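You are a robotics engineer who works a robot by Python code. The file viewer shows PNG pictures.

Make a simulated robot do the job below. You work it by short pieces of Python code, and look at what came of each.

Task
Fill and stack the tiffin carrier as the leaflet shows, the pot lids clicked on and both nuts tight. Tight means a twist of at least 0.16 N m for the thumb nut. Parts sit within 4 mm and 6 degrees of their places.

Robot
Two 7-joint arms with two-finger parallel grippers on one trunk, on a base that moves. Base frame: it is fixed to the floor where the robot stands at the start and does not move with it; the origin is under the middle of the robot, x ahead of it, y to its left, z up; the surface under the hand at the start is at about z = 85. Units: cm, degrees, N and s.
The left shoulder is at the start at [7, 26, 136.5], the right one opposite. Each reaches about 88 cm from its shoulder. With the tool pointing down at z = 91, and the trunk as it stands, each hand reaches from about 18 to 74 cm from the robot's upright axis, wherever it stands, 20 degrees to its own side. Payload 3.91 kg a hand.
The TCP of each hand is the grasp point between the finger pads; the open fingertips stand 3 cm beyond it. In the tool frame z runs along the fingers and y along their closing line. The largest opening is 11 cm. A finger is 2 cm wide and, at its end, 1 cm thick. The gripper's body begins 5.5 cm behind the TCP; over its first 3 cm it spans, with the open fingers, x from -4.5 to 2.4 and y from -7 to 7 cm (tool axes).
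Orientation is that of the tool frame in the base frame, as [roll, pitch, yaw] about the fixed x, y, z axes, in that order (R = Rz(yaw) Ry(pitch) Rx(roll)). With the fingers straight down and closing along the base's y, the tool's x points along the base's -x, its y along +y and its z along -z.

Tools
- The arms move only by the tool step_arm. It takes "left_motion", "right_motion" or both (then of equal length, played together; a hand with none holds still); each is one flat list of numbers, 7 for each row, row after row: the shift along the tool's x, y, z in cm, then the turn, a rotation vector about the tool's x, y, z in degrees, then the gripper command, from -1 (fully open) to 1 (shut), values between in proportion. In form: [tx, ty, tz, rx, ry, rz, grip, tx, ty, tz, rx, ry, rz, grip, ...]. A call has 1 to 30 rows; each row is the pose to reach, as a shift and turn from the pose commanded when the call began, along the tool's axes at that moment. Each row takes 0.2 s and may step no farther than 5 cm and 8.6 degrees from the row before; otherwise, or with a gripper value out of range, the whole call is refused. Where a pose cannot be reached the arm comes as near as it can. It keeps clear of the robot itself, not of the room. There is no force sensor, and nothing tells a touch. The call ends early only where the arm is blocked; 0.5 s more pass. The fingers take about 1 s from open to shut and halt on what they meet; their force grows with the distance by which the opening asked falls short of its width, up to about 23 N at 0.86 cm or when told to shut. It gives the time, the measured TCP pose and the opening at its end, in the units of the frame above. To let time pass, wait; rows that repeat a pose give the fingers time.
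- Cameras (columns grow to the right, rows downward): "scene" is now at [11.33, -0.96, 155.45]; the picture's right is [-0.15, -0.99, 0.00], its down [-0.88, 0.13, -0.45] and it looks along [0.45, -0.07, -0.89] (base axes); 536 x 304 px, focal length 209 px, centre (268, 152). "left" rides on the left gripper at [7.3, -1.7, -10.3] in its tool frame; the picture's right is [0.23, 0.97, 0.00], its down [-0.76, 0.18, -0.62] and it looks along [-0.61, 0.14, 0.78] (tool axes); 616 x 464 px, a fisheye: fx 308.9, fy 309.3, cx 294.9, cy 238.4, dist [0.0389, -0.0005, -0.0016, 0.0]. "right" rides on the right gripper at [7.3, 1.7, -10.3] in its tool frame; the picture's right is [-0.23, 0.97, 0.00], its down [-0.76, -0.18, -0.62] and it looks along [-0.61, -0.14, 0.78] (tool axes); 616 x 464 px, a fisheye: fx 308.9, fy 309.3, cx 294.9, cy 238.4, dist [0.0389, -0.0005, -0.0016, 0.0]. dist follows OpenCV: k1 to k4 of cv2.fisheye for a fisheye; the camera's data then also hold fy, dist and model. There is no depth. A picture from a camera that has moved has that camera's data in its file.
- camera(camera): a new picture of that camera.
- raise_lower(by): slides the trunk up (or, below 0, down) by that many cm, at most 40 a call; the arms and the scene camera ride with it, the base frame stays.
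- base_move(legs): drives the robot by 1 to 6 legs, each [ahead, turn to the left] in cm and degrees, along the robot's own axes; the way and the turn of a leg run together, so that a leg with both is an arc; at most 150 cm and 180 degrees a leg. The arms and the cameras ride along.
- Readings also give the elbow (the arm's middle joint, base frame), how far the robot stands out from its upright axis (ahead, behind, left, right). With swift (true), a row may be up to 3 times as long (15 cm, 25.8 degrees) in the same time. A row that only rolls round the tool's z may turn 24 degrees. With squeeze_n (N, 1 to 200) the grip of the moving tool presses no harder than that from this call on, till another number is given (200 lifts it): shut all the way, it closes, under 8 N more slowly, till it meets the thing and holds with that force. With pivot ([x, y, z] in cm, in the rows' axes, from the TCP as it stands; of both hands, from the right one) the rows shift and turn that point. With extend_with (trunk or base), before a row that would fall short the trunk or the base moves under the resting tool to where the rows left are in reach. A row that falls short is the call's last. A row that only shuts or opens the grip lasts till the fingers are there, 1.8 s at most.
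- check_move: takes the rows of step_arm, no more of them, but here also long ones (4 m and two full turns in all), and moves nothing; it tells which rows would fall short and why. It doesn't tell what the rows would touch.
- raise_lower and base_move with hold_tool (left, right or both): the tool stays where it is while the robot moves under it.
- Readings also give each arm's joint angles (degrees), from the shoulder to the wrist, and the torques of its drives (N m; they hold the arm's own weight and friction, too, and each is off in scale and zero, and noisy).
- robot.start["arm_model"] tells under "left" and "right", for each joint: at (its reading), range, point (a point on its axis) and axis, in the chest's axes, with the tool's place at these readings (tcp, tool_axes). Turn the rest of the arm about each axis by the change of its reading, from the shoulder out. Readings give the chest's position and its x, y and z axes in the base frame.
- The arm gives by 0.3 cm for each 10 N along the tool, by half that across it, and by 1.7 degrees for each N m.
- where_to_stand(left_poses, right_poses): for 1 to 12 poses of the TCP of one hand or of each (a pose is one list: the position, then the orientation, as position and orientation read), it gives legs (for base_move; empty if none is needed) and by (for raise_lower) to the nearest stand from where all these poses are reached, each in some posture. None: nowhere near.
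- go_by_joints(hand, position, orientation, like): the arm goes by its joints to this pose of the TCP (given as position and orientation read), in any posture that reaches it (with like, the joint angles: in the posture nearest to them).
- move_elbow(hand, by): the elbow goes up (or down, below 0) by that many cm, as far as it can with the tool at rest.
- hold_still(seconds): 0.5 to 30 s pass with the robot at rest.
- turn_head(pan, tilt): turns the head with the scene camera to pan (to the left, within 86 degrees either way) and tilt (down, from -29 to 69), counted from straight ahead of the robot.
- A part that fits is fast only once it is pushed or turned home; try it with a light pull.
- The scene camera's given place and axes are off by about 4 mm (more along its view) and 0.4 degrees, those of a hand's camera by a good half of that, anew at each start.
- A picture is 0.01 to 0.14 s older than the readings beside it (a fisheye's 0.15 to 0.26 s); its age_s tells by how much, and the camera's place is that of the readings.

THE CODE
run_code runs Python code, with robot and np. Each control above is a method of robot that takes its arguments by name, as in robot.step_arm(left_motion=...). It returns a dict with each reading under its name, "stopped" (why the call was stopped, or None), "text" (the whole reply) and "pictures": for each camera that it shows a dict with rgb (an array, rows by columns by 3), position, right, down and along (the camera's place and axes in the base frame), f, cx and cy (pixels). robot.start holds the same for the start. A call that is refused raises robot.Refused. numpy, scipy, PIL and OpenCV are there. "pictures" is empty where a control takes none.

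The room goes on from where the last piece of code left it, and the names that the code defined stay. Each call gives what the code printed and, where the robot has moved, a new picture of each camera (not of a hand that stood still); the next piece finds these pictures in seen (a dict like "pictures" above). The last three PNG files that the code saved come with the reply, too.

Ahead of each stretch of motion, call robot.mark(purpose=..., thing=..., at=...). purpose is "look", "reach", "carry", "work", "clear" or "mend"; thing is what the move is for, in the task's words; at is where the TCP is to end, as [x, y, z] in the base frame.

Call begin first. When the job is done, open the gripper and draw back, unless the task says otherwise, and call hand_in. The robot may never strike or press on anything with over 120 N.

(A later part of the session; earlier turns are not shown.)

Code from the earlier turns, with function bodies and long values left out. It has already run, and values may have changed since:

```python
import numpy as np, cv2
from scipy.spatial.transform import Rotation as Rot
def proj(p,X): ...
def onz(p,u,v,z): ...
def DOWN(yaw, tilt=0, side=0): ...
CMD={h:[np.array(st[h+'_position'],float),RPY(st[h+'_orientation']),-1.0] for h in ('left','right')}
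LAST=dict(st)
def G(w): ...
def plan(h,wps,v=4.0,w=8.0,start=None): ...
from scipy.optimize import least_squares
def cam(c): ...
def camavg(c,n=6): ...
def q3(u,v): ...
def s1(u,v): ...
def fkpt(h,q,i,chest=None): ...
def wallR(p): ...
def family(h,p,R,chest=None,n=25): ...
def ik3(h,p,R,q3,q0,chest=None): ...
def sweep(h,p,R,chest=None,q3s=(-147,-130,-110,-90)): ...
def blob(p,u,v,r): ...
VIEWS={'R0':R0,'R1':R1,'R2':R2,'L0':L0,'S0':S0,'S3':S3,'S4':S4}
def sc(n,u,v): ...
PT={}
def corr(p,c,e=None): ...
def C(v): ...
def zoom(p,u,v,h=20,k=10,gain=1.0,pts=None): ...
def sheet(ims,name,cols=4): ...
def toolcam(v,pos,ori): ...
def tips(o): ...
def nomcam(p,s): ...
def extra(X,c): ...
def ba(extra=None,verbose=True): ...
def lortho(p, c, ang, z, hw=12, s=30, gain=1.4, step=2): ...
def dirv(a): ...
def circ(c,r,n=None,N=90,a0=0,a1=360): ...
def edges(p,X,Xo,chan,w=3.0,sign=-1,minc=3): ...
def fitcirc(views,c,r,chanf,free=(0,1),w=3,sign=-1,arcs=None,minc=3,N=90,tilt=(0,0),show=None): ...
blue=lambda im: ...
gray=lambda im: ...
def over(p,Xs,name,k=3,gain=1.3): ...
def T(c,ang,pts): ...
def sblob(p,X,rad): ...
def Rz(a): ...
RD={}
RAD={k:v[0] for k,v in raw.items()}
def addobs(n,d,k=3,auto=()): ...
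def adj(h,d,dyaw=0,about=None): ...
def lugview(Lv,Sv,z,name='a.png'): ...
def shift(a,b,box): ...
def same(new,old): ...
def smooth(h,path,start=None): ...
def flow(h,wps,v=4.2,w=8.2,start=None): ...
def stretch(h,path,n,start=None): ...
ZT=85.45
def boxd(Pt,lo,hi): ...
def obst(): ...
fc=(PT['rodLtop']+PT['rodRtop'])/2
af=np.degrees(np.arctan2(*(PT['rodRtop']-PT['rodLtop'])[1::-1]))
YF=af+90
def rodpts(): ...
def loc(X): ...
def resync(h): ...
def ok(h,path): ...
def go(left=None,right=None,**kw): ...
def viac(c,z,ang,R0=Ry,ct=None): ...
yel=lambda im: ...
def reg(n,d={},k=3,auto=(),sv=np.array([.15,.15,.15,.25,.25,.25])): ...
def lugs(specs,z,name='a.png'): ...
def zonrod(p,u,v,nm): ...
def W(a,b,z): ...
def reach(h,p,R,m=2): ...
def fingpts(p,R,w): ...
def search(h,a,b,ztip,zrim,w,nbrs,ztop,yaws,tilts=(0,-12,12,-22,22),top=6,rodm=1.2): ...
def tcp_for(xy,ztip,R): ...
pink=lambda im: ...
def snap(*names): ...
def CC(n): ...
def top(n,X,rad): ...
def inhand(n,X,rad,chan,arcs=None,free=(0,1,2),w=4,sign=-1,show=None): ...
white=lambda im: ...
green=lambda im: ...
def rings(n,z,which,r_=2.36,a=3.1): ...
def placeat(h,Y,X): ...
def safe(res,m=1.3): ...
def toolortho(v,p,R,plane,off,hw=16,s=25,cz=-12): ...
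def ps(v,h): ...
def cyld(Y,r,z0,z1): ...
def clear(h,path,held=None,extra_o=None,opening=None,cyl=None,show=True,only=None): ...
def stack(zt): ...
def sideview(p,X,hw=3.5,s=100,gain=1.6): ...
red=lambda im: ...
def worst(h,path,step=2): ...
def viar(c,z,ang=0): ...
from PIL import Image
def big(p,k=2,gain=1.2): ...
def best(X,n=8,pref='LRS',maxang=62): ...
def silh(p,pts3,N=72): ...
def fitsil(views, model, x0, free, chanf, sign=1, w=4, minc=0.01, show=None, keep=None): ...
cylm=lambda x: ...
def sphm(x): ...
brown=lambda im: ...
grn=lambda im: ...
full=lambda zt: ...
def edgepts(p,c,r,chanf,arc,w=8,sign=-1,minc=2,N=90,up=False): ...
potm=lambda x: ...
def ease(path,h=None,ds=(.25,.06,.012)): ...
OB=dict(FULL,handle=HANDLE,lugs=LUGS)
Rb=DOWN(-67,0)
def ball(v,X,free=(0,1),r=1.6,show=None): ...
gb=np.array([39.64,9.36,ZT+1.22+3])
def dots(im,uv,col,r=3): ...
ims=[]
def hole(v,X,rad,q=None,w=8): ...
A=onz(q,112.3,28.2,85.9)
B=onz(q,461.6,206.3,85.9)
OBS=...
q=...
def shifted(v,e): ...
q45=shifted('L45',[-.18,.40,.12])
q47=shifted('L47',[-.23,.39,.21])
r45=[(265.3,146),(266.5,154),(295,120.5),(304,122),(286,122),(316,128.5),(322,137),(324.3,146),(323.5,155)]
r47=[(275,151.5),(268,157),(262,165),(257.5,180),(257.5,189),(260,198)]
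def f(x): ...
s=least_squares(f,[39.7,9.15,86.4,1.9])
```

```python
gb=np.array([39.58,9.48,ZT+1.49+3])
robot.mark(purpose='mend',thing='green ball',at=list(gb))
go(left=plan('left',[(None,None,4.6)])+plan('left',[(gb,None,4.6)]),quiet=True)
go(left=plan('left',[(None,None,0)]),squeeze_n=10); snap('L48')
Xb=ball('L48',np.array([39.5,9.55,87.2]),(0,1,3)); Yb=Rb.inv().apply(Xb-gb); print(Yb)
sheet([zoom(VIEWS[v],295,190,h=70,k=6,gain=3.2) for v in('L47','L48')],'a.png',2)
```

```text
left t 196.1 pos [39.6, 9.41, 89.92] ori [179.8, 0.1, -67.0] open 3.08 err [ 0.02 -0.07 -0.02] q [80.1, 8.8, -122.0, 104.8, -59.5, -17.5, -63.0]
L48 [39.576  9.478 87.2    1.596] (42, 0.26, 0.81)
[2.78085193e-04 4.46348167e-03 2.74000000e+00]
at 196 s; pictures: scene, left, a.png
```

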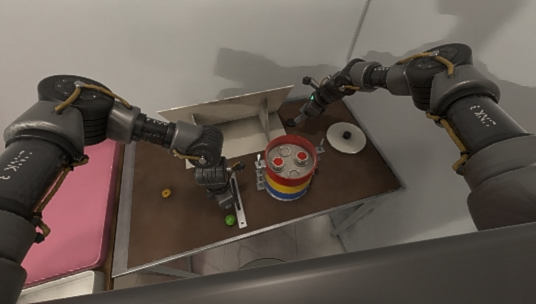

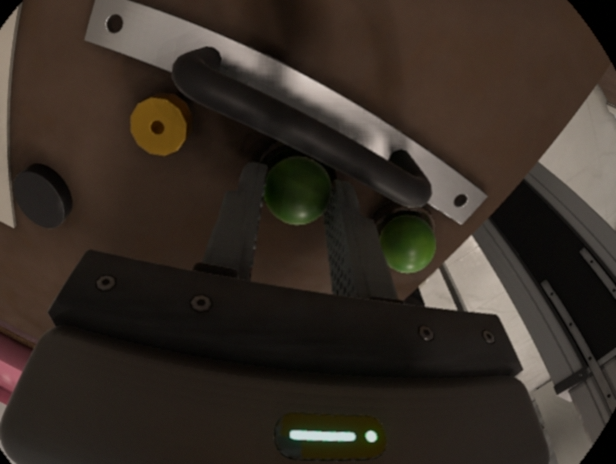

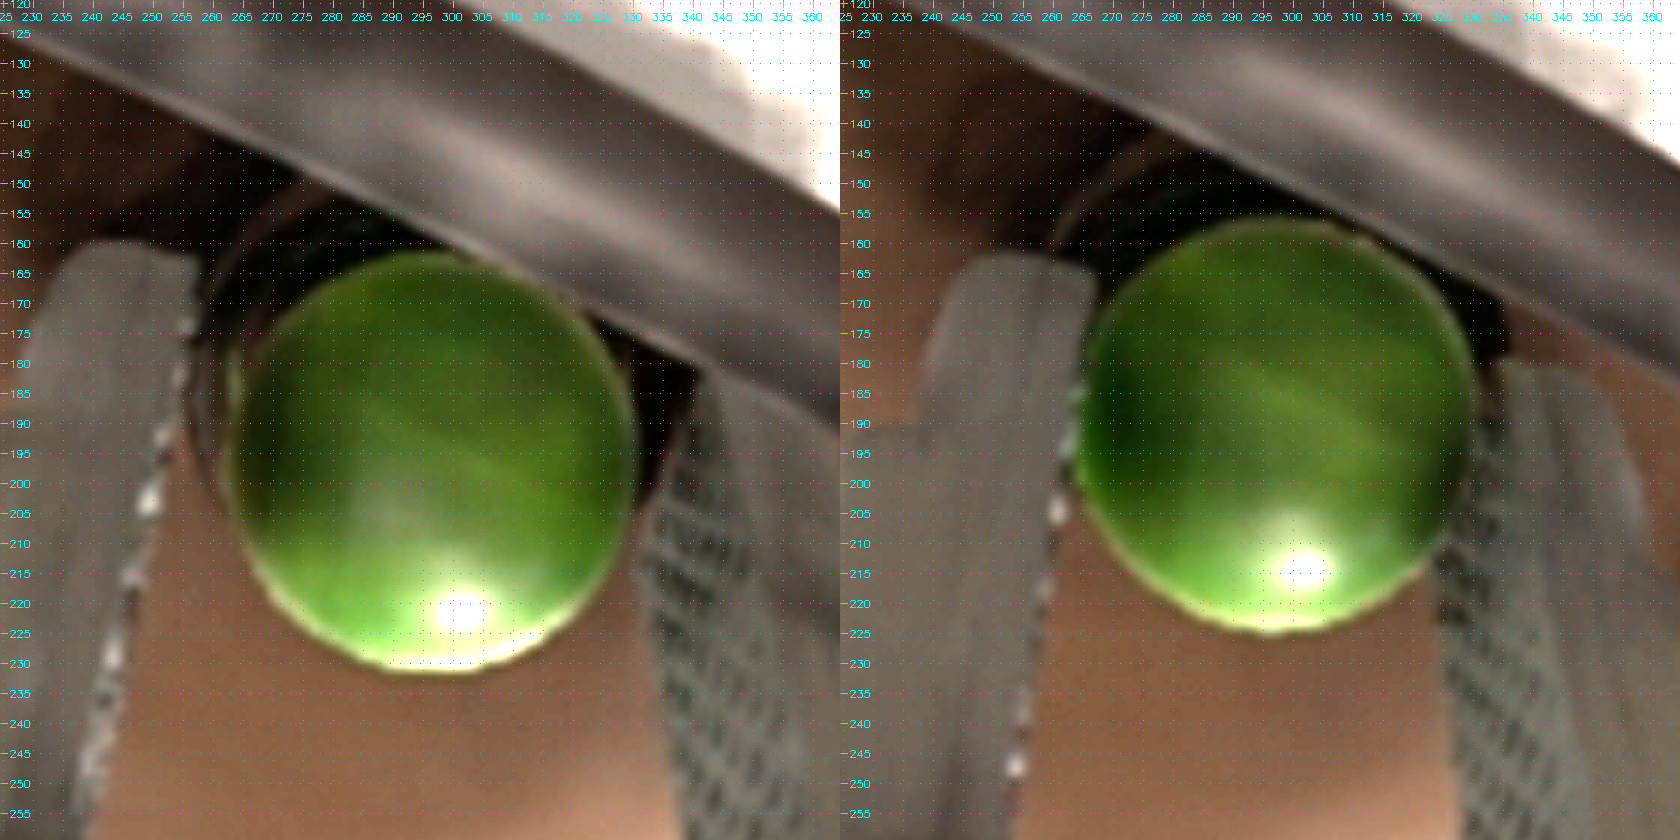

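```python
Rf=DOWN(-4,12); hv=W(-.2,4.5,99.0+1.6)-Rf.apply(Yb)
robot.mark(purpose='carry',thing='green ball',at=list(hv-[0,0,1.5]))
go(left=plan('left',[(gb+[0,0,.6],None,None,1),(gb+[0,.1,2.0],None,None,1.5)])); snap('L49')
X2=ball('L49',Xb+[0,.1,2],(0,1,3)); print(Rb.inv().apply(X2-CMD['left'][0]),Yb)
```

```text
left t 196.9 pos [39.47, 9.58, 92.03] ori [179.8, 0.0, -67.0] open 3.08 err [-0.11  0.    0.09] q [82.4, 9.4, -120.7, 107.8, -61.3, -16.5, -60.7]
L49 [39.573  9.585 89.2    1.583] (49, 0.26, 0.82)
[-0.00733764  0.00448988  2.74      ] [2.78085193e-04 4.46348167e-03 2.74000000e+00]
at 197 s; pictures: scene, left
```

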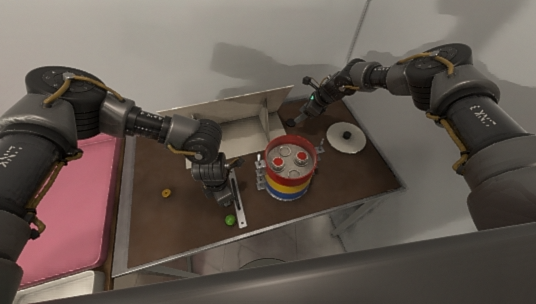

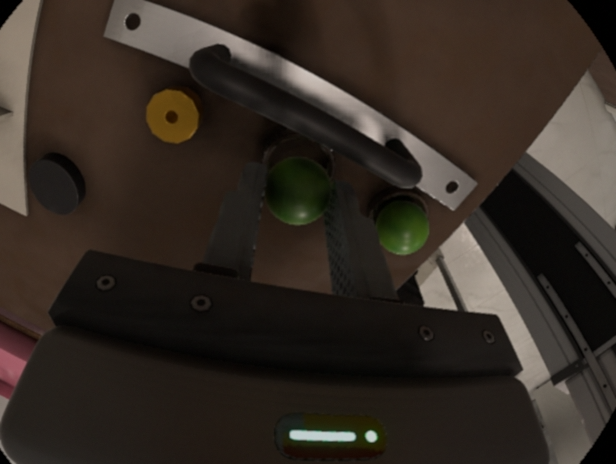

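```python
hv=W(-.1,4.5,98.7+1.6)-Rf.apply(Yb)
path=ease(flow('left',[([39.8,10,99],DOWN(-60,2),None,3.6),([42.5,7,109],DOWN(-45,6),None,4.2),([47.3,-2,112.3],DOWN(-25,10),None,4.0),(hv+[-.3,1,8],DOWN(-8,12),None,4),(hv+[0,0,3],Rf,None,2.6),(hv,Rf,None,1.5)]))
res=[clear('left',[w],extra_o=OB,opening=3.2,cyl=(Yb-[0,0,1.6],1.6,3.2),show=False) for w in path]; print([min((v[0],k,v[1]) for k,v in r.items()) for r in res])
assert min(min(v[0] for v in r.values()) for r in res)>1.0
go(left=path); snap('L50')
def tierc(v,show=None):
    q=CC(v); r0,i=fitcirc([q],np.r_[45.2,-12.75,102.25],8.0,red,free=(0,1,2),w=12,show=show); print('rim',loc(r0[:3]),i); return r0[:3]
r0=tierc('L50'); Xb=ball('L50',hv+Rf.apply(Yb),(0,1)); print('ball',loc(Xb))
Image.fromarray(lortho(CC('L50'),fc,af,r0[2]-4.35,hw=9,s=55,gain=1.5,step=1)).save('a.png')
```

```text
[(1.8, 'handle', 'fing'), (2.6, 'handle', 'cyl'), (5.2, 'rodL', 'cam'), (7.4, 'rodL', 'cam'), (7.9, 'lugs', 'fing'), (7.1, 'lugs', 'fing'), (4.3, 'rodL', 'fing'), (2.2, 'rodL', 'fing'), (1.9, 'rodL', 'cyl'), (3.0, 'rodL', 'cyl'), (4.8, 'tiers', 'cyl'), (4.3, 'tiers', 'cyl'), (2.9, 'tiers', 'cyl'), (1.9, 'tiers', 'fing'), (1.5, 'tiers', 'fing'), (1.5, 'tiers', 'fing'), (1.5, 'tiers', 'fing'), (1.5, 'tiers', 'fing'), (1.5, 'tiers', 'fing')]
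left t 200.9 pos [49.31, -12.25, 103.05] ori [180.0, -12.2, -3.7] open 3.08 err [ 0.12 -0.14  0.07] q [94.5, -20.9, -113.5, 74.0, -67.3, -1.4, 2.4]
rim [ -0.24  -0.18 102.2 ] (36, 0.14, 0.83)
L50 [ 49.806 -12.158 100.3     1.6  ] (32, 0.44, 0.72)
ball [-9.000e-02  4.550e+00  1.003e+02]
at 201 s; pictures: scene, left, a.png
```

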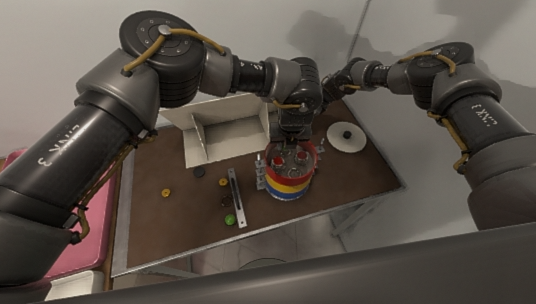

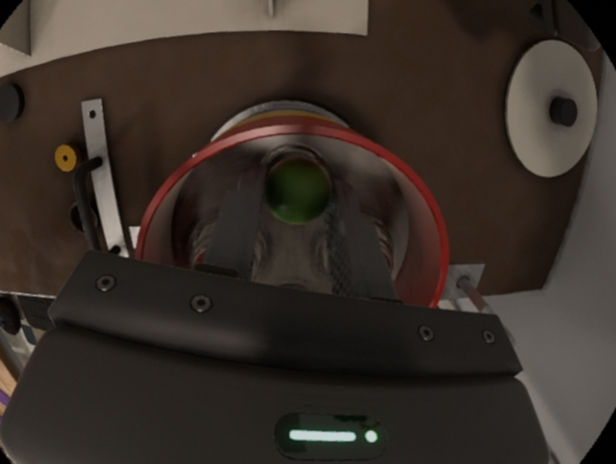

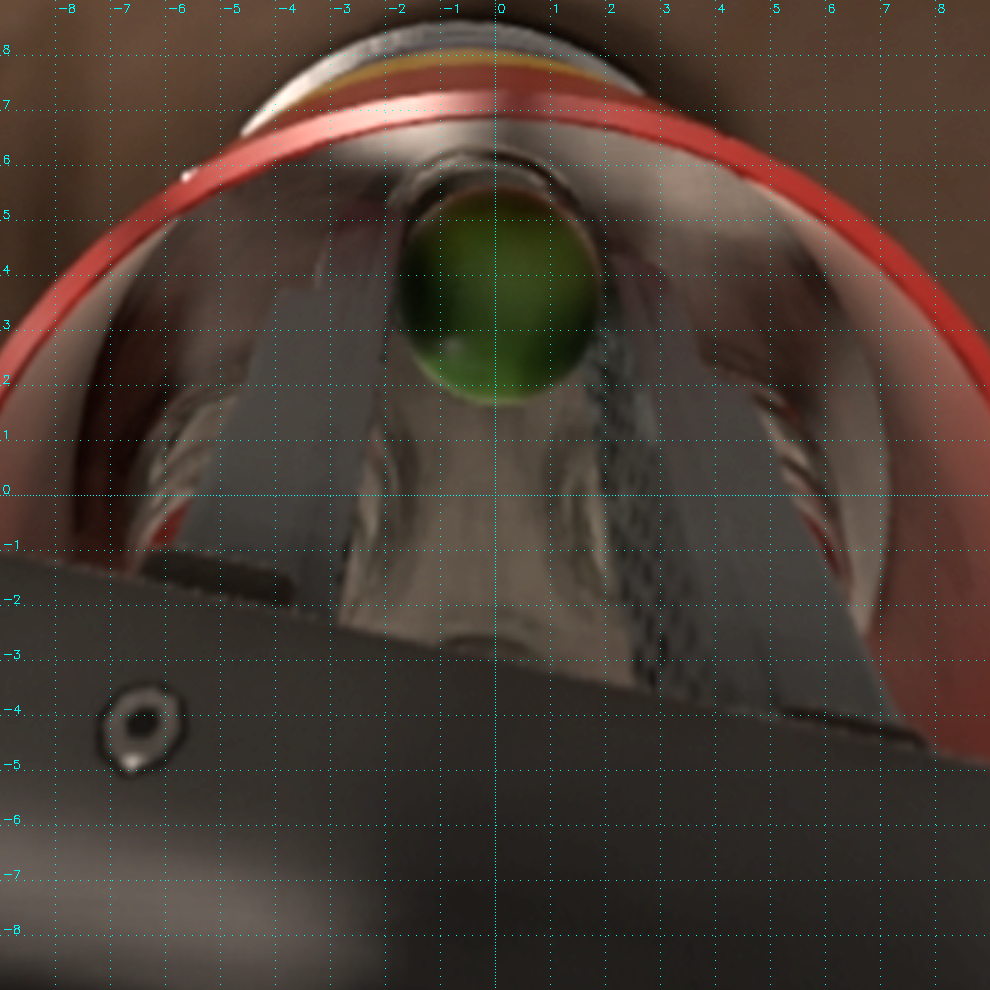

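```python
p0=CMD['left'][0]; d=-.15*dirv(af)-.13*dirv(YF)
go(left=ease(plan('left',[(p0+d+[0,0,-.7],None,None,1),(p0+d+[0,0,-1.38],None,None,.7)]),ds=(.1,)))
p0=CMD['left'][0]
robot.mark(purpose='clear',thing='green ball',at=list(p0+[0,0,8]))
go(left=plan('left',[(None,None,4.2)]),quiet=True)
Rb2=DOWN(-62,0); gb2=np.array([32.75,8.5,ZT+1.49+3])
clear('left',[(gb2+[0,0,d],Rb2,G(4.6)) for d in(0,3,6,9)],extra_o=OB)
path=ease(flow('left',[(p0+[0,0,3],None,4.2,3),(p0+[-.5,.3,8],DOWN(-6,11),4.2,4),([43.5,-9,112],DOWN(-22,8),4.6),([38,-2,110],DOWN(-40,4),4.8),([33.5,7,102],DOWN(-56),4.8),(gb2+[0,0,5],Rb2,4.8,3.5)]))
res=[clear('left',[w],extra_o=OB,show=False) for w in path]; print([min((v[0],k,v[1]) for k,v in r.items()) for r in res]); ok('left',path)
print([reach('left',p,R) for p,R,g in path[::3]])
```

```text
left t 202.0 pos [49.05, -12.09, 101.69] ori [180.0, -12.2, -3.7] open 3.08 err [ 0.01 -0.11  0.09] q [92.9, -20.9, -114.6, 73.6, -66.4, -2.6, 2.1]
left 4 {'handle': (3.1, 'fing', 0), 'lugs': (4.4, 'cam', 0)}
[(1.2, 'tiers', 'fing'), (1.3, 'tiers', 'fing'), (2.5, 'tiers', 'fing'), (4.5, 'tiers', 'fing'), (4.7, 'rodL', 'fing'), (2.8, 'rodL', 'fing'), (1.6, 'rodL', 'fing'), (1.7, 'rodL', 'fing'), (4.0, 'rodL', 'fing'), (5.8, 'lugs', 'fing'), (7.1, 'lugs', 'fing'), (7.2, 'rodL', 'cam'), (6.2, 'rodL', 'cam'), (5.6, 'rodL', 'cam'), (5.5, 'handle', 'fing'), (4.3, 'handle', 'fing'), (4.1, 'handle', 'fing'), (4.0, 'handle', 'fing'), (4.0, 'handle', 'fing'), (4.0, 'handle', 'fing')]
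[(np.float64(3.3), array([  91.,  -20., -110.,   73.,  -71.,   -5.,   -0.])), (np.float64(4.9), array([ 103.,  -18., -110.,   82.,  -68.,    5.,    3.])), (np.float64(12.2), array([ 109.,  -11., -110.,  104.,  -62.,    6.,   -3.])), (np.float64(19.3), array([ 104.,   -3., -110.,  120.,  -65.,   -1.,  -13.])), (np.float64(16.8), array([ 102.,   -2., -125.,  127.,  -54.,  -10.,  -23.])), (np.float64(20.7), array([  89.,    2., -125.,  123.,  -60.,  -19.,  -35.])), (np.float64(21.3), array([  88.,    3., -125.,  123.,  -60.,  -20.,  -36.]))]
at 203 s; pictures: scene, left
```

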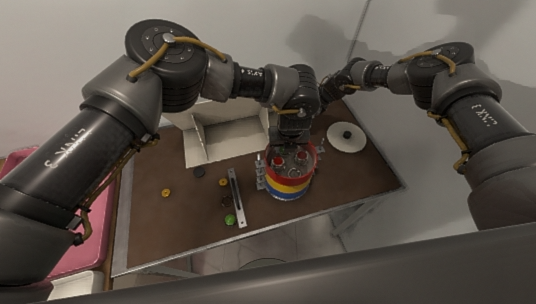

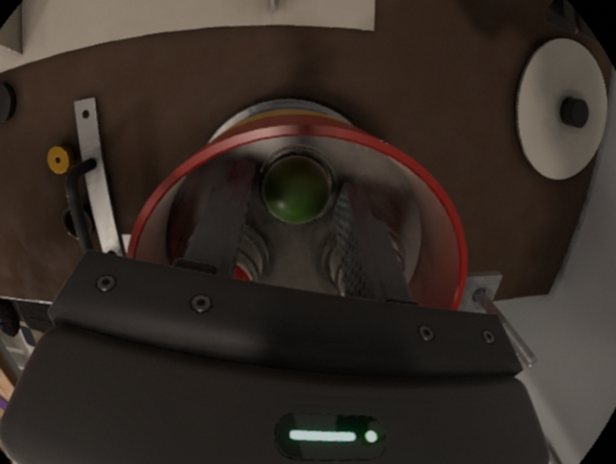

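```python
Rb2=DOWN(-15,0); clear('left',[(gb2+[0,0,d],Rb2,G(4.8)) for d in(0,3,6,9)],extra_o=OB)
path=ease(flow('left',[(p0+[0,0,3],None,4.2,3),(p0+[-.5,.3,8],DOWN(-5,11),4.2,4),([44,-9.5,112.6],DOWN(-8,8),4.6),([37.5,-2,111],DOWN(-12,4),4.8),([33.2,7,102],DOWN(-15),4.8),(gb2+[0,0,5],Rb2,4.8,3.5)]))
res=[clear('left',[w],extra_o=OB,show=False) for w in path]; print([min((v[0],k,v[1]) for k,v in r.items()) for r in res])
assert min(min(v[0] for v in r.values()) for r in res)>1.1
robot.mark(purpose='reach',thing='second green ball',at=list(gb2))
go(left=path); snap('L51','S34')
q=CC('L51'); 
for nm in('barfar','barnear','nutA'): print(nm,proj(q,PT[nm]+[-.2,.35,.15]).round(0))
Xb=ball('L51',np.array([32.7,8.6,87.2]),(0,1,3))
sheet([zoom(VIEWS['S34'],288,160,h=30,k=14,gain=1.3)],'a.png',1)
```

```text
left 4 {'handle': (2.8, 'fing', 1)}
[(1.2, 'tiers', 'fing'), (1.3, 'tiers', 'fing'), (2.5, 'tiers', 'fing'), (4.6, 'tiers', 'fing'), (4.9, 'rodL', 'fing'), (3.3, 'rodL', 'fing'), (2.3, 'rodL', 'fing'), (3.1, 'rodL', 'fing'), (5.5, 'rodL', 'fing'), (6.0, 'tiers', 'fing'), (7.3, 'lugs', 'fing'), (8.8, 'lugs', 'fing'), (8.5, 'rodL', 'cam'), (7.6, 'handle', 'fing'), (5.5, 'handle', 'fing'), (4.1, 'handle', 'fing'), (3.8, 'handle', 'fing'), (3.7, 'handle', 'fing'), (3.7, 'handle', 'fing'), (3.7, 'handle', 'fing')]
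left t 206.8 pos [32.91, 8.31, 94.88] ori [179.7, -0.1, -15.2] open 4.78 err [ 0.16 -0.19 -0.06] q [84.5, 4.7, -120.4, 122.5, -65.8, -21.1, 9.7]
barfar [ 305. -151.]
barnear [353. 161.]
nutA [249. -88.]
L51 [32.557  8.401 87.2    1.586] (70, 0.27, 0.8)
at 207 s; pictures: scene, left, a.png
```

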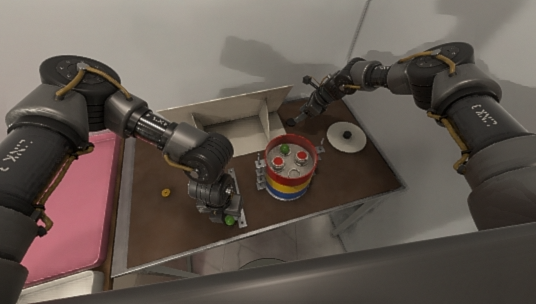

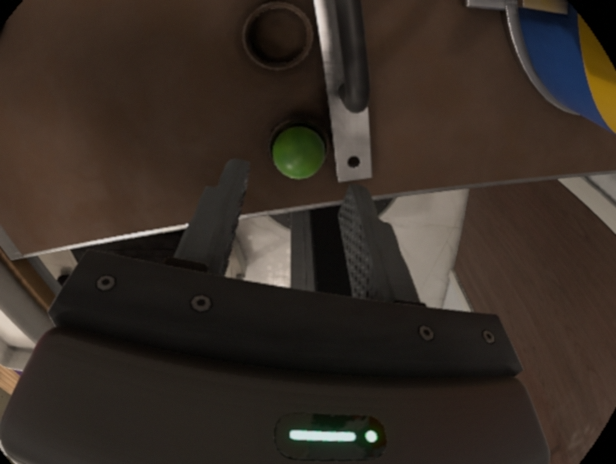

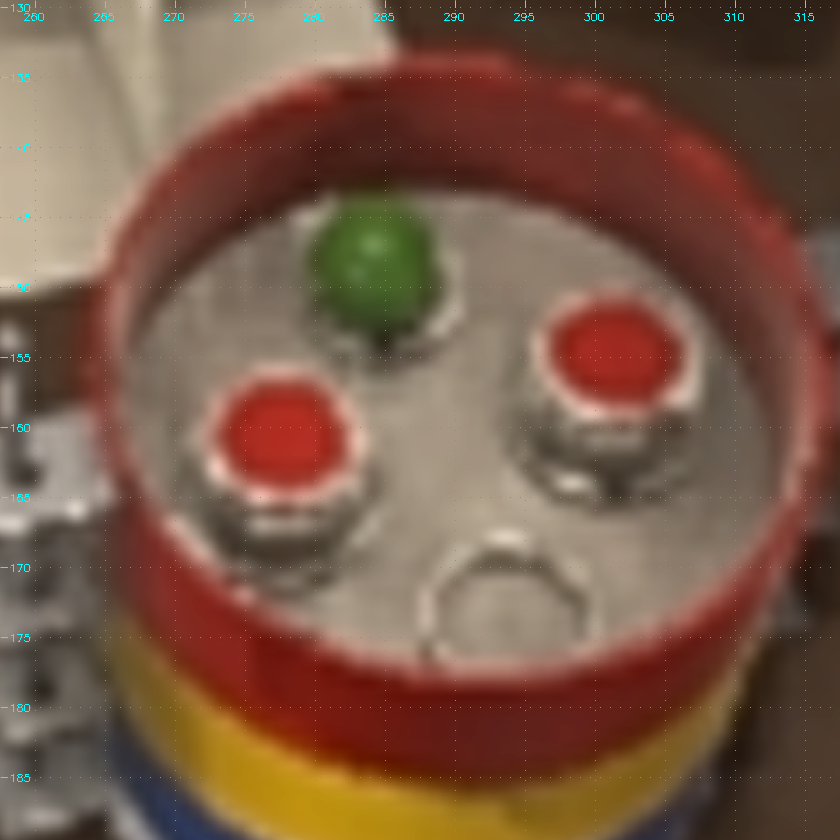

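```python
gb2=np.array([32.6,8.4,ZT+1.49+3])
go(left=ease(plan('left',[(gb2+[0,0,1.5],None,None,2.2),(gb2,None,None,1.0)]),ds=(.15,)),quiet=True)
go(left=plan('left',[(None,None,0)]),squeeze_n=10); snap('L52')
Xb=ball('L52',np.array([32.56,8.4,87.2]),(0,1,3)); Yb=Rb2.inv().apply(Xb-gb2); print(Yb)
Rn=DOWN(16,-12); hv=W(-.24,-4.78,98.7+1.6)-Rn.apply(Yb); print(reach('left',hv,Rn))
path=ease(flow('left',[(gb2+[0,0,3],None,None,2.0),([33,7,99],DOWN(-12,-2),None,4.2),([35,1,106.5],DOWN(-2,-6),None,4.2),([37.5,-7,109.5],DOWN(10,-10),None,4.0),(hv+[-.3,.6,7],Rn,None,3.5),(hv+[0,0,3],Rn,None,2.6),(hv,Rn,None,1.5)]))
res=[clear('left',[w],extra_o=OB,opening=3.2,cyl=(Yb-[0,0,1.6],1.6,3.2),show=False) for w in path]; print([min((v[0],k,v[1]) for k,v in r.items()) for r in res]); ok('left',path)
```

```text
left t 209.8 pos [32.62, 8.25, 89.87] ori [179.7, 0.0, -15.2] open 3.07 err [ 0.02 -0.15 -0.07] q [78.4, 4.4, -124.0, 115.4, -62.1, -25.1, 3.1]
L52 [32.437  8.428 87.2    1.603] (48, 0.26, 0.75)
[-0.16469284  0.01514158  2.74      ]
(np.float64(4.0), array([  92.,  -19., -110.,   75.,  -66.,   18.,   21.]))
[(2.8, 'handle', 'cyl'), (2.8, 'handle', 'cyl'), (2.7, 'handle', 'cyl'), (3.1, 'handle', 'cyl'), (5.3, 'handle', 'cyl'), (7.3, 'rodL', 'cam'), (7.6, 'rodL', 'body'), (6.8, 'lugs', 'cyl'), (4.8, 'tiers', 'fing'), (3.4, 'tiers', 'cyl'), (2.7, 'tiers', 'cyl'), (3.1, 'tiers', 'cyl'), (3.0, 'tiers', 'cyl'), (2.3, 'tiers', 'cyl'), (1.7, 'tiers', 'fing'), (1.4, 'tiers', 'fing'), (1.4, 'tiers', 'fing'), (1.4, 'tiers', 'fing'), (1.4, 'tiers', 'fing'), (1.4, 'tiers', 'fing')]
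at 210 s; pictures: scene, left
```

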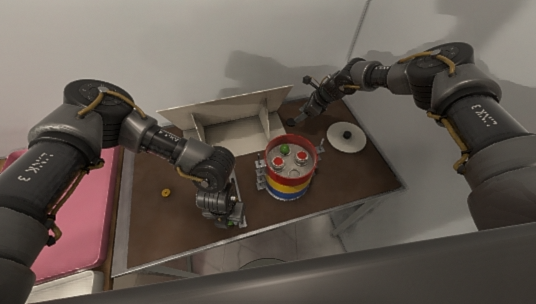

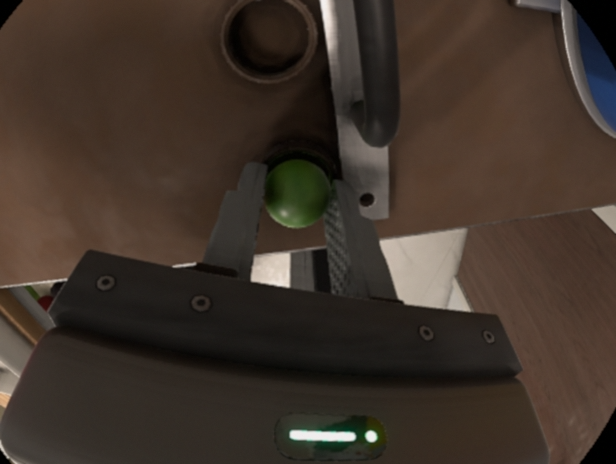

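```python
robot.mark(purpose='carry',thing='second green ball',at=list(hv-[0,0,1.4]))
go(left=path); snap('L53')
r0=tierc('L53'); Xb=ball('L53',hv+Rn.apply(Yb),(0,1)); print('ball',loc(Xb))
q=CC('L53')
for a in(-4.3,3.8):
    x,_=fitcirc([q],W(a,-.15,100.0),1.6,red,free=(0,1,2),w=10); print('pot',loc(x[:3]),_)
Image.fromarray(lortho(q,fc,af,r0[2]-4.35,hw=9,s=55,gain=1.5,step=1)).save('a.png')
```

```text
left t 213.9 pos [41.21, -13.13, 102.89] ori [179.8, 12.0, 15.8] open 3.07 err [-0.03 -0.03 -0.06] q [91.8, -19.2, -110.0, 74.5, -66.0, 18.1, 21.4]
rim [ -0.14  -0.3  102.31] (57, 0.2, 0.91)
L53 [ 40.532 -13.33  100.3     1.6  ] (51, 0.48, 0.67)
ball [ -0.23  -4.8  100.3 ]
pot [-4.06 -0.45 99.88] (90, 0.09, 1.0)
pot [ 4.09 -0.44 99.86] (90, 0.1, 1.0)
at 214 s; pictures: scene, left, a.png
```

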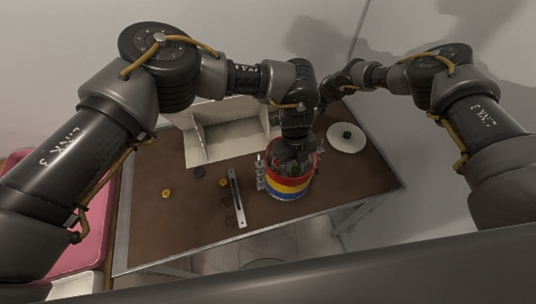

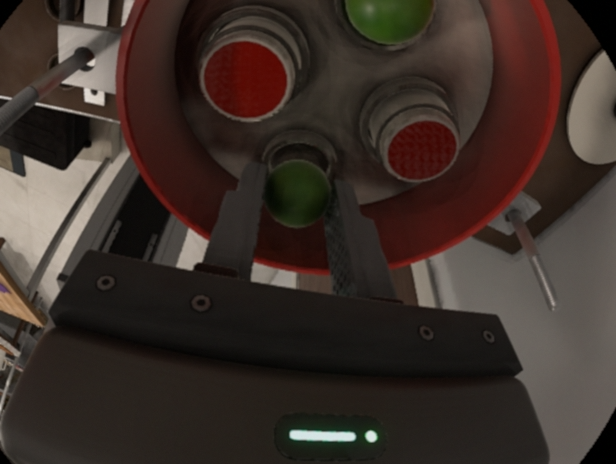

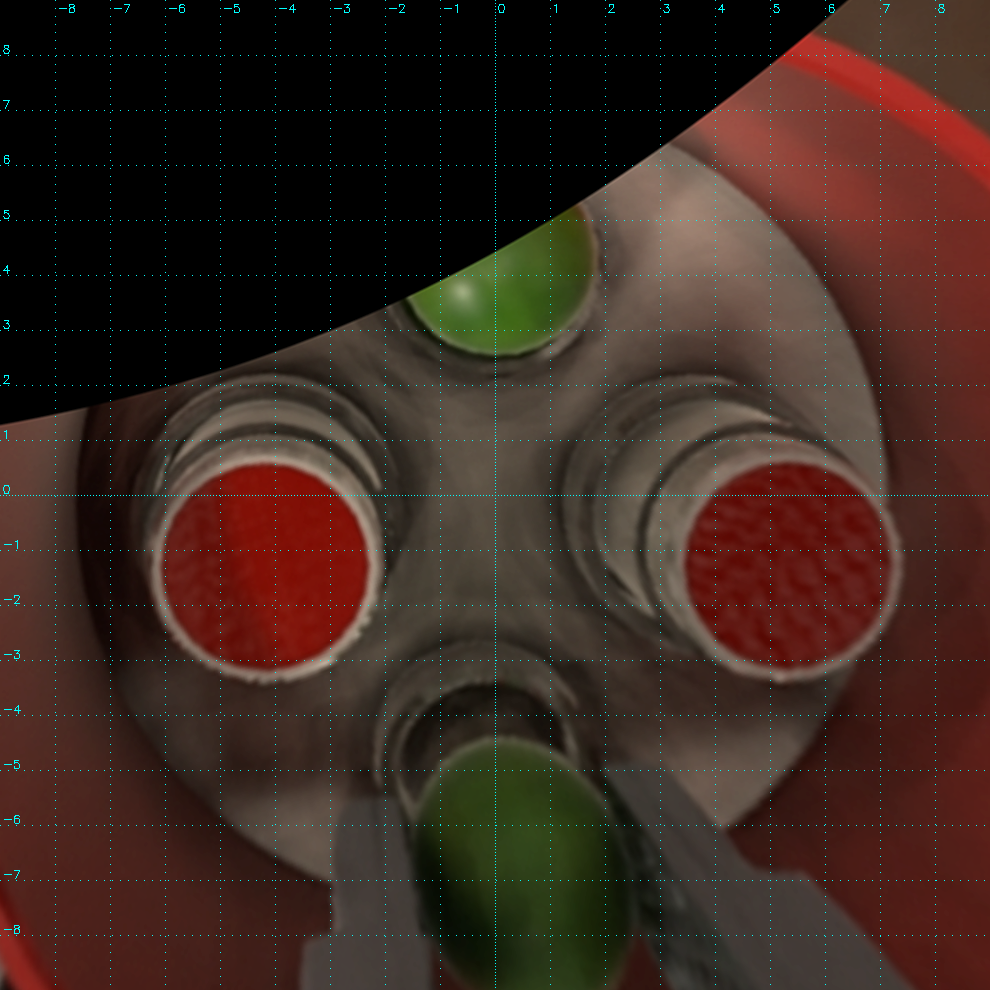

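```python
p0=CMD['left'][0]; d=.05*dirv(af)-.12*dirv(YF)
go(left=ease(plan('left',[(p0+d+[0,0,-.7],None,None,1),(p0+d+[0,0,-1.33],None,None,.7)]),ds=(.1,)))
p0=CMD['left'][0]
robot.mark(purpose='clear',thing='second green ball',at=list(p0+[0,0,8]))
go(left=plan('left',[(None,None,4.2)]),quiet=True)
PLATE=np.array([PT['standFL']+(PT['standFR']-PT['standFL'])*t+s*dirv(YF) for t in np.linspace(0,1,120) for s in(0,.5,1,2)])
for y in(-82,-60,-50,-40,-30,-20,-10,0,10,-110,-125,-135,-150):
    R=DOWN(y,0); g=np.r_[PT['lidL'][:2],ZT+3.4]
    res=clear('left',[(g+[0,0,dz],R,G(5.3)) for dz in(0,3,6,9)],extra_o={'plate':PLATE-[0,0,0]},show=False); F=fingpts(g,R,5.3); F=F[F[:,2]<86.2]
    print(y,{k:v for k,v in res.items() if v[0]<5},'edge %.2f'%((PT['standFL']-F)@dirv(YF)).min(),reach('left',g,R))
```

```text
left t 214.7 pos [41.23, -13.26, 101.53] ori [179.9, 12.0, 15.8] open 3.07 err [ 0.1  -0.09 -0.09] q [90.5, -19.6, -111.1, 73.3, -65.3, 17.5, 20.7]
-82 {'stand': (1.1, 'wrist', 0), 'ribs': (2.8, 'body', 0), 'plate': (0.1, 'fing', 0)} edge -0.26 (np.float64(22.0), array([  82.,   18., -125.,   83.,  -52.,   -3., -106.]))
-60 {'stand': (0.8, 'cam', 3), 'ribs': (3.7, 'cam', 0), 'plate': (0.1, 'fing', 0)} edge -0.36 (np.float64(22.0), array([  82.,   18., -125.,   83.,  -52.,   -3.,  -84.]))
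-50 {'stand': (0.2, 'cam', 3), 'ribs': (2.6, 'cam', 0), 'plate': (0.1, 'fing', 0)} edge -0.23 (np.float64(22.0), array([  82.,   18., -125.,   83.,  -52.,   -3.,  -74.]))
-40 {'stand': (0.0, 'cam', 3), 'ribs': (1.1, 'cam', 0), 'plate': (0.2, 'fing', 0)} edge 0.01 (np.float64(22.0), array([  82.,   18., -125.,   83.,  -52.,   -3.,  -64.]))
-30 {'stand': (0.0, 'cam', 3), 'ribs': (0.3, 'cam', 0), 'plate': (0.4, 'fing', 0)} edge 0.36 (np.float64(22.0), array([  82.,   18., -125.,   83.,  -52.,   -3.,  -54.]))
-20 {'stand': (0.0, 'cam', 2), 'ribs': (0.6, 'cam', 0), 'plate': (0.8, 'fing', 0)} edge 0.80 (np.float64(22.0), array([  82.,   18., -125.,   83.,  -52.,   -3.,  -44.]))
-10 {'stand': (0.0, 'cam', 2), 'ribs': (0.7, 'cam', 0), 'plate': (1.3, 'fing', 0)} edge 1.31 (np.float64(22.0), array([  82.,   18., -125.,   83.,  -52.,   -3.,  -34.]))
0 {'stand': (0.0, 'cam', 2), 'ribs': (2.1, 'cam', 0), 'plate': (1.9, 'fing', 0)} edge 1.89 (np.float64(22.0), array([  82.,   18., -125.,   83.,  -52.,   -3.,  -24.]))
10 {'stand': (0.0, 'cam', 2), 'ribs': (3.5, 'fing', 0), 'plate': (2.3, 'fing', 0)} edge 2.27 (np.float64(22.0), array([  82.,   18., -125.,   83.,  -52.,   -3.,  -14.]))
-110 {'stand': (1.1, 'wrist', 0), 'ribs': (2.3, 'fing', 0), 'plate': (0.1, 'fing', 0)} edge -0.30 (np.float64(22.0), array([  82.,   18., -125.,   83.,  -52.,   -3., -134.]))
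-125 {'stand': (1.1, 'wrist', 0), 'ribs': (2.4, 'fing', 0), 'plate': (0.2, 'fing', 0)} edge 0.04 (np.float64(22.0), array([  82.,   18., -125.,   83.,  -52.,   -3., -149.]))
-135 {'stand': (1.1, 'wrist', 0), 'ribs': (2.3, 'fing', 0), 'plate': (0.4, 'fing', 0)} edge 0.40 (np.float64(13.1), array([  82.,   18., -125.,   83.,  -52.,   -3., -159.]))
-150 {'stand': (1.1, 'wrist', 0), 'ribs': (2.5, 'fing', 0), 'plate': (1.1, 'fing', 0)} edge 1.10 (np.float64(5.9), array([  89.,   13., -140.,   85.,  -40.,    3., -166.]))
at 216 s; pictures: scene, left
```

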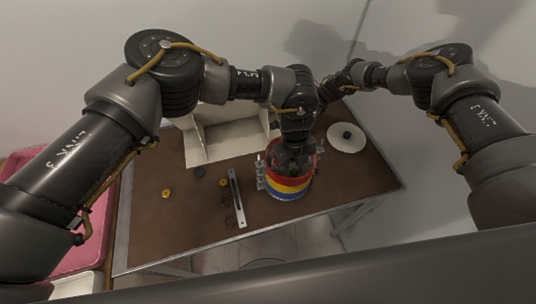

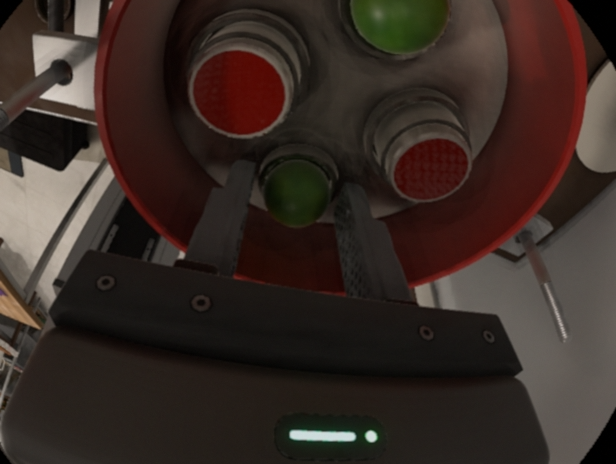

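```python
for t in(8,12,16,22,30):
  for y in(-50,-35,-20,-5,10,25):
    R=DOWN(y,t); g=tcp_for(PT['lidL'],ZT+.4,R); z=R.apply([0,0,1])
    res=clear('left',[(g-dz*z,R,G(5.3)) for dz in(0,3,6)],show=False); F=fingpts(g,R,5.3); F=F[F[:,2]<86.2]
    m=min(res['stand'][0],res['ribs'][0]); e=((PT['standFL']-F)@dirv(YF)).min()
    if m>1.2 and e>.1: print(t,y,{k:v for k,v in res.items() if v[0]<5},'edge %.2f'%e)
NB=[(0,4.6,1.6),(0,-4.6,1.6)]
for t in(12,16,22,30):
    print('tilt',t,'left pot'); search('left',-4,0,99.7,102.3,5.0,[(4,0,2.2)]+NB,100.7,range(-150,130,10),tilts=(t,),top=3)
    print('   right pot'); search('left',4,0,99.7,102.3,5.0,[(-4,0,2.2)]+NB,100.7,range(-150,130,10),tilts=(t,),top=2)
print('right hand on left pot'); search('right',-4,0,99.7,102.3,5.0,[(4,0,2.2)]+NB,100.7,range(-150,130,10),tilts=(30,),top=5)
for y in(98,80):
    R=DOWN(y,30); worst('right',[(tcp_for(W(-4,0,0),z,R),R,0) for z in(99.7,104,109)],1)
```

```text
8 -20 {'stand': (1.3, 'cam', 2), 'ribs': (2.6, 'cam', 0)} edge 0.68
8 -5 {'stand': (1.6, 'cam', 2), 'ribs': (2.9, 'cam', 0)} edge 1.47
8 10 {'stand': (2.1, 'cam', 2), 'ribs': (3.3, 'fing', 0)} edge 2.14
8 25 {'stand': (2.3, 'cam', 2), 'ribs': (2.6, 'fing', 0)} edge 1.25
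12 -20 {'stand': (2.4, 'cam', 2), 'ribs': (3.6, 'cam', 0)} edge 0.63
12 -5 {'stand': (2.8, 'cam', 2), 'ribs': (3.8, 'cam', 0)} edge 1.42
12 10 {'stand': (3.3, 'cam', 2), 'ribs': (3.3, 'fing', 0)} edge 2.08
12 25 {'stand': (3.5, 'cam', 2), 'ribs': (2.5, 'fing', 0)} edge 1.19
16 -50 {'stand': (3.2, 'cam', 2), 'ribs': (4.0, 'cam', 0)} edge 0.15
16 -35 {'stand': (3.2, 'cam', 2), 'ribs': (4.0, 'cam', 0)} edge 0.70
16 -20 {'stand': (3.5, 'cam', 2), 'ribs': (4.7, 'cam', 0)} edge 1.44
16 -5 {'stand': (4.1, 'cam', 2), 'ribs': (4.1, 'fing', 0)} edge 2.30
16 10 {'stand': (4.8, 'cam', 2), 'ribs': (3.3, 'fing', 0)} edge 2.99
16 25 {'stand': (4.8, 'cam', 2), 'ribs': (2.5, 'fing', 0)} edge 2.07
22 -35 {'stand': (4.9, 'cam', 2)} edge 0.63
22 -20 {'ribs': (4.8, 'fing', 0)} edge 1.35
22 -5 {'ribs': (4.1, 'fing', 0)} edge 2.21
22 10 {'ribs': (3.2, 'fing', 0)} edge 2.89
22 25 {'ribs': (2.5, 'fing', 0)} edge 1.97
30 -35 {} edge 0.54
30 -20 {'ribs': (4.8, 'fing', 0)} edge 1.24
30 -5 {'ribs': (4.0, 'fing', 0)} edge 2.08
30 10 {'ribs': (3.2, 'fing', 0)} edge 2.77
30 25 {'ribs': (2.5, 'fing', 0)} edge 1.85
tilt 12 left pot
   score,yaw,tilt,wall,nb,rod,m_low,m_high (np.float64(1.52), 100, 12, np.float64(1.4), np.float64(1.5), 5.2, np.float64(-2.3), np.float64(-1.4))
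   score,yaw,tilt,wall,nb,rod,m_low,m_high (np.float64(1.34), 90, 12, np.float64(1.1), np.float64(1.2), 4.9, np.float64(-2.2), np.float64(-1.4))
   score,yaw,tilt,wall,nb,rod,m_low,m_high (np.float64(1.1), 110, 12, np.float64(1.0), np.float64(1.1), 4.7, np.float64(-2.1), np.float64(-1.2))
   right pot
   score,yaw,tilt,wall,nb,rod,m_low,m_high (np.float64(3.65), -80, 12, np.float64(1.4), np.float64(1.5), 5.2, np.float64(6.2), np.float64(6.6))
   score,yaw,tilt,wall,nb,rod,m_low,m_high (np.float64(3.42), -90, 12, np.float64(1.1), np.float64(1.2), 4.9, np.float64(6.1), np.float64(6.7))
tilt 16 left pot
   score,yaw,tilt,wall,nb,rod,m_low,m_high (np.float64(0.37), 100, 16, np.float64(1.3), np.float64(1.5), 5.1, np.float64(-6.4), np.float64(-5.3))
   score,yaw,tilt,wall,nb,rod,m_low,m_high (np.float64(0.18), 90, 16, np.float64(1.1), np.float64(1.3), 4.9, np.float64(-6.0), np.float64(-5.0))
   score,yaw,tilt,wall,nb,rod,m_low,m_high (np.float64(-0.24), 110, 16, np.float64(1.0), np.float64(1.1), 4.7, np.float64(-6.6), np.float64(-5.4))
   right pot
   score,yaw,tilt,wall,nb,rod,m_low,m_high (3.97, -80, 16, np.float64(1.3), np.float64(1.5), 5.1, np.float64(9.4), np.float64(9.8))
   score,yaw,tilt,wall,nb,rod,m_low,m_high (np.float64(3.68), -90, 16, np.float64(1.1), np.float64(1.3), 4.9, np.float64(9.4), np.float64(9.9))
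tilt 22 left pot
   score,yaw,tilt,wall,nb,rod,m_low,m_high (np.float64(-1.95), 90, 22, np.float64(1.1), np.float64(1.3), 4.8, np.float64(-13.2), np.float64(-13.3))
   score,yaw,tilt,wall,nb,rod,m_low,m_high (np.float64(-2.13), 100, 22, np.float64(1.3), np.float64(1.6), 5.1, np.float64(-15.6), np.float64(-13.8))
   score,yaw,tilt,wall,nb,rod,m_low,m_high (np.float64(-2.14), 80, 22, np.float64(0.7), np.float64(1.0), 4.3, np.float64(-11.5), np.float64(-10.7))
   right pot
   score,yaw,tilt,wall,nb,rod,m_low,m_high (3.77, -80, 22, np.float64(1.3), np.float64(1.6), 5.1, np.float64(14.0), np.float64(14.1))
   score,yaw,tilt,wall,nb,rod,m_low,m_high (np.float64(3.37), -90, 22, np.float64(1.1), np.float64(1.3), 4.8, np.float64(14.0), np.float64(14.4))
tilt 30 left pot
   score,yaw,tilt,wall,nb,rod,m_low,m_high (np.float64(-4.75), 70, 30, np.float64(0.4), np.float64(0.9), 3.8, np.float64(-17.8), np.float64(-18.4))
   score,yaw,tilt,wall,nb,rod,m_low,m_high (np.float64(-5.62), 80, 30, np.float64(0.7), np.float64(1.0), 4.2, np.float64(-24.0), np.float64(-20.3))
   right pot
   score,yaw,tilt,wall,nb,rod,m_low,m_high (np.float64(3.44), -80, 30, np.float64(1.2), np.float64(1.6), 4.3, np.float64(19.6), np.float64(19.5))
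   score,yaw,tilt,wall,nb,rod,m_low,m_high (np.float64(3.01), -90, 30, np.float64(1.0), np.float64(1.3), 4.2, np.float64(19.6), np.float64(19.9))
right hand on left pot
   score,yaw,tilt,wall,nb,rod,m_low,m_high (np.float64(3.44), 100, 30, np.float64(1.2), np.float64(1.6), 4.3, np.float64(33.2), np.float64(26.9))
   score,yaw,tilt,wall,nb,rod,m_low,m_high (np.float64(3.01), 90, 30, np.float64(1.0), np.float64(1.3), 4.2, np.float64(29.9), np.float64(23.3))
   score,yaw,tilt,wall,nb,rod,m_low,m_high (np.float64(2.75), 110, 30, np.float64(0.9), np.float64(1.2), 4.2, np.float64(37.0), np.float64(30.9))
   score,yaw,tilt,wall,nb,rod,m_low,m_high (np.float64(2.38), 80, 30, np.float64(0.7), np.float64(1.0), 4.2, np.float64(26.2), np.float64(19.4))
   score,yaw,tilt,wall,nb,rod,m_low,m_high (np.float64(2.16), 120, 30, np.float64(0.6), np.float64(0.9), 4.1, np.float64(35.1), np.float64(34.9))
worst wall [10, 9, 9]
worst wall [9, 9, 8]
at 216 s; pictures: none, as the robot has not moved
```

```python
for y in(98,110,120):
    R=DOWN(y,30)
    for z in(99.7,109): print(y,z); sweep('right',tcp_for(W(-4,0,0),z,R),R)
print({k:(RD[k]['right_joint angles'][2],round(wallR(np.array(RD[k]['right_elbow'])),1)) for k in RD if k[0]=='R'})
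```

```text
98 99.7
   q3 -147 ok [ 42. -37. 144.] wall 17 [ 107.   19. -147.  113.   -8.    5. -103.]
   q3 -130 ok [ 42. -41. 140.] wall 13 [  99.   27. -130.  112.  -25.    4. -108.]
   q3 -110 ok [ 40. -44. 134.] wall 10 [  87.   33. -110.  112.  -43.    1. -113.]
   q3 -90 ok [ 39. -45. 128.] wall 10 [  75.   35.  -90.  111.  -59.   -2. -117.]
98 109
   q3 -147 ok [ 39. -37. 153.] wall 17 [ 121.   20. -147.  119.   -8.   11.  -96.]
   q3 -130 ok [ 40. -42. 148.] wall 13 [ 112.   28. -130.  119.  -26.   10.  -99.]
   q3 -110 ok [ 40. -45. 142.] wall 10 [ 101.   34. -110.  118.  -44.    9. -103.]
   q3 -90 ok [ 39. -46. 135.] wall 9 [  88.   36.  -90.  117.  -61.    6. -105.]
110 99.7
   q3 -147 ok [ 43. -36. 145.] wall 18 [ 107.   17. -147.  108.   -9.   14. -113.]
   q3 -130 ok [ 42. -40. 140.] wall 14 [  99.   25. -130.  108.  -27.   13. -119.]
   q3 -110 ok [ 41. -43. 134.] wall 12 [  88.   30. -110.  107.  -46.   10. -124.]
   q3 -90 ok [ 40. -44. 128.] wall 11 [  76.   32.  -90.  105.  -62.    5. -129.]
110 109
   q3 -147 ok [ 40. -36. 153.] wall 18 [ 120.   18. -147.  114.   -8.   20. -106.]
   q3 -130 ok [ 40. -41. 148.] wall 14 [ 112.   26. -130.  114.  -27.   19. -111.]
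   q3 -110 ok [ 40. -44. 142.] wall 11 [ 101.   32. -110.  113.  -46.   17. -115.]
   q3 -90 ok [ 40. -44. 136.] wall 10 [  88.   33.  -90.  112.  -64.   14. -119.]
120 99.7
   q3 -147 ok [ 43. -34. 145.] wall 20 [ 106.   15. -147.  105.  -10.   21. -121.]
   q3 -130 ok [ 43. -38. 140.] wall 16 [  99.   23. -130.  104.  -29.   19. -128.]
   q3 -110 ok [ 42. -41. 134.] wall 13 [  88.   28. -110.  102.  -49.   16. -134.]
   q3 -90 ok [ 40. -42. 129.] wall 12 [  77.   29.  -90.  100.  -66.   10. -140.]
120 109
   q3 -147 ok [ 40. -35. 152.] wall 19 [ 120.   16. -147.  111.   -9.   27. -115.]
   q3 -130 ok [ 41. -39. 148.] wall 15 [ 112.   24. -130.  110.  -29.   26. -120.]
   q3 -110 ok [ 41. -42. 142.] wall 12 [ 101.   29. -110.  109.  -49.   23. -126.]
   q3 -90 ok [ 41. -43. 136.] wall 12 [  89.   31.  -90.  107.  -67.   19. -130.]
{'R5': (-138.3, np.float64(39.7)), 'R6': (-141.5, np.float64(40.0)), 'R7': (-143.5, np.float64(41.2)), 'R8': (-125.9, np.float64(16.1)), 'R9': (-124.5, np.float64(18.2)), 'R10': (-119.5, np.float64(21.2)), 'R11': (-117.4, np.float64(21.0)), 'R12': (-138.8, np.float64(18.5)), 'R13': (-138.8, np.float64(18.5)), 'R14': (-138.8, np.float64(18.5)), 'R15': (-138.8, np.float64(18.5)), 'R16': (-121.0, np.float64(16.4)), 'R17': (-122.2, np.float64(17.9)), 'R18': (-117.3, np.float64(14.4)), 'R19': (-116.0, np.float64(14.4)), 'R20': (-128.7, np.float64(16.2)), 'R21': (-112.6, np.float64(15.9)), 'R22': (-114.3, np.float64(20.1)), 'R23': (-130.4, np.float64(31.3)), 'R24': (-131.0, np.float64(31.4)), 'R25': (-132.7, np.float64(31.7)), 'R26': (-135.7, np.float64(31.5)), 'R27': (-130.8, np.float64(31.0)), 'R28': (-125.5, np.float64(14.7)), 'R29': (-125.4, np.float64(14.8))}
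at 216 s; pictures: none, as the robot has not moved
```

```python
RlL=DOWN(-25,15); gl=tcp_for(PT['lidL']+[-.1,.3,0],ZT+.5,RlL); zl=RlL.apply([0,0,1]); p0=CMD['left'][0]
path=ease(flow('left',[(p0+[0,0,3],None,4.2,3),(p0+[0,.4,8],DOWN(13,-10),4.2,4),([41,-8,112.3],DOWN(3,-3),4.6),([42.5,3,111.5],DOWN(-10,6),5.2),([47.5,17,102],DOWN(-21,13),5.6),(gl-5.5*zl,RlL,5.6,3.5)]))
res=[clear('left',[w],extra_o=OB,show=False) for w in path]; print([min((v[0],k,v[1]) for k,v in r.items()) for r in res])
assert min(min(v[0] for v in r.values()) for r in res)>1.0
robot.mark(purpose='reach',thing='pot lid',at=list(gl))
go(left=path); snap('L54','S35')
q=CC('L54')
print(fitsil([q],cylm,[52.3,19.6,ZT,2.14,.97],[0,1,2],brown,minc=1.5,w=8,show='a.png'),fitsil([q],cylm,[52.3,19.6,ZT,2.14,.97],[0,1,3,4],brown,minc=1.5,w=8))
ims=[zoom(VIEWS['L54'],*proj(q,PT[nm]),h=20,k=12,gain=1.5,pts=[proj(q,PT[nm])]) for nm in('barfar','nutA','standFL','nutB')]
sheet(ims,'b.png',4); print([proj(q,PT[nm]).round(1) for nm in('barfar','nutA','standFL','nutB')])
```

```text
[(1.1, 'tiers', 'fing'), (1.1, 'tiers', 'fing'), (2.3, 'tiers', 'fing'), (4.3, 'tiers', 'fing'), (4.9, 'rodL', 'fing'), (3.1, 'rodL', 'fing'), (2.7, 'rodL', 'fing'), (2.1, 'rodL', 'fing'), (2.6, 'rodL', 'fing'), (5.1, 'rodL', 'fing'), (7.2, 'lugs', 'fing'), (8.1, 'stand', 'cam'), (6.4, 'stand', 'cam'), (4.8, 'stand', 'cam'), (3.9, 'stand', 'cam'), (3.4, 'stand', 'cam'), (3.2, 'stand', 'cam'), (3.2, 'stand', 'cam'), (3.2, 'stand', 'cam'), (3.3, 'stand', 'cam'), (3.3, 'stand', 'cam')]
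left t 219.8 pos [50.4, 20.31, 94.2] ori [-179.8, -14.9, -24.7] open 5.58 err [-0.15 -0.1  -0.12] q [86.9, 29.8, -123.1, 105.8, -46.5, -22.6, -44.5]
(array([52.518, 19.226, 85.836,  2.14 ,  0.97 ]), (72, 0.28, 0.85)) (array([52.44 , 19.193, 85.45 ,  2.204,  0.793]), (72, 0.29, 0.81))
[array([467.5, 135.6]), array([443.5, 203.9]), array([215.6, 122.8]), array([176.1, 280.1])]
at 220 s; pictures: scene, left, a.png, b.png
```

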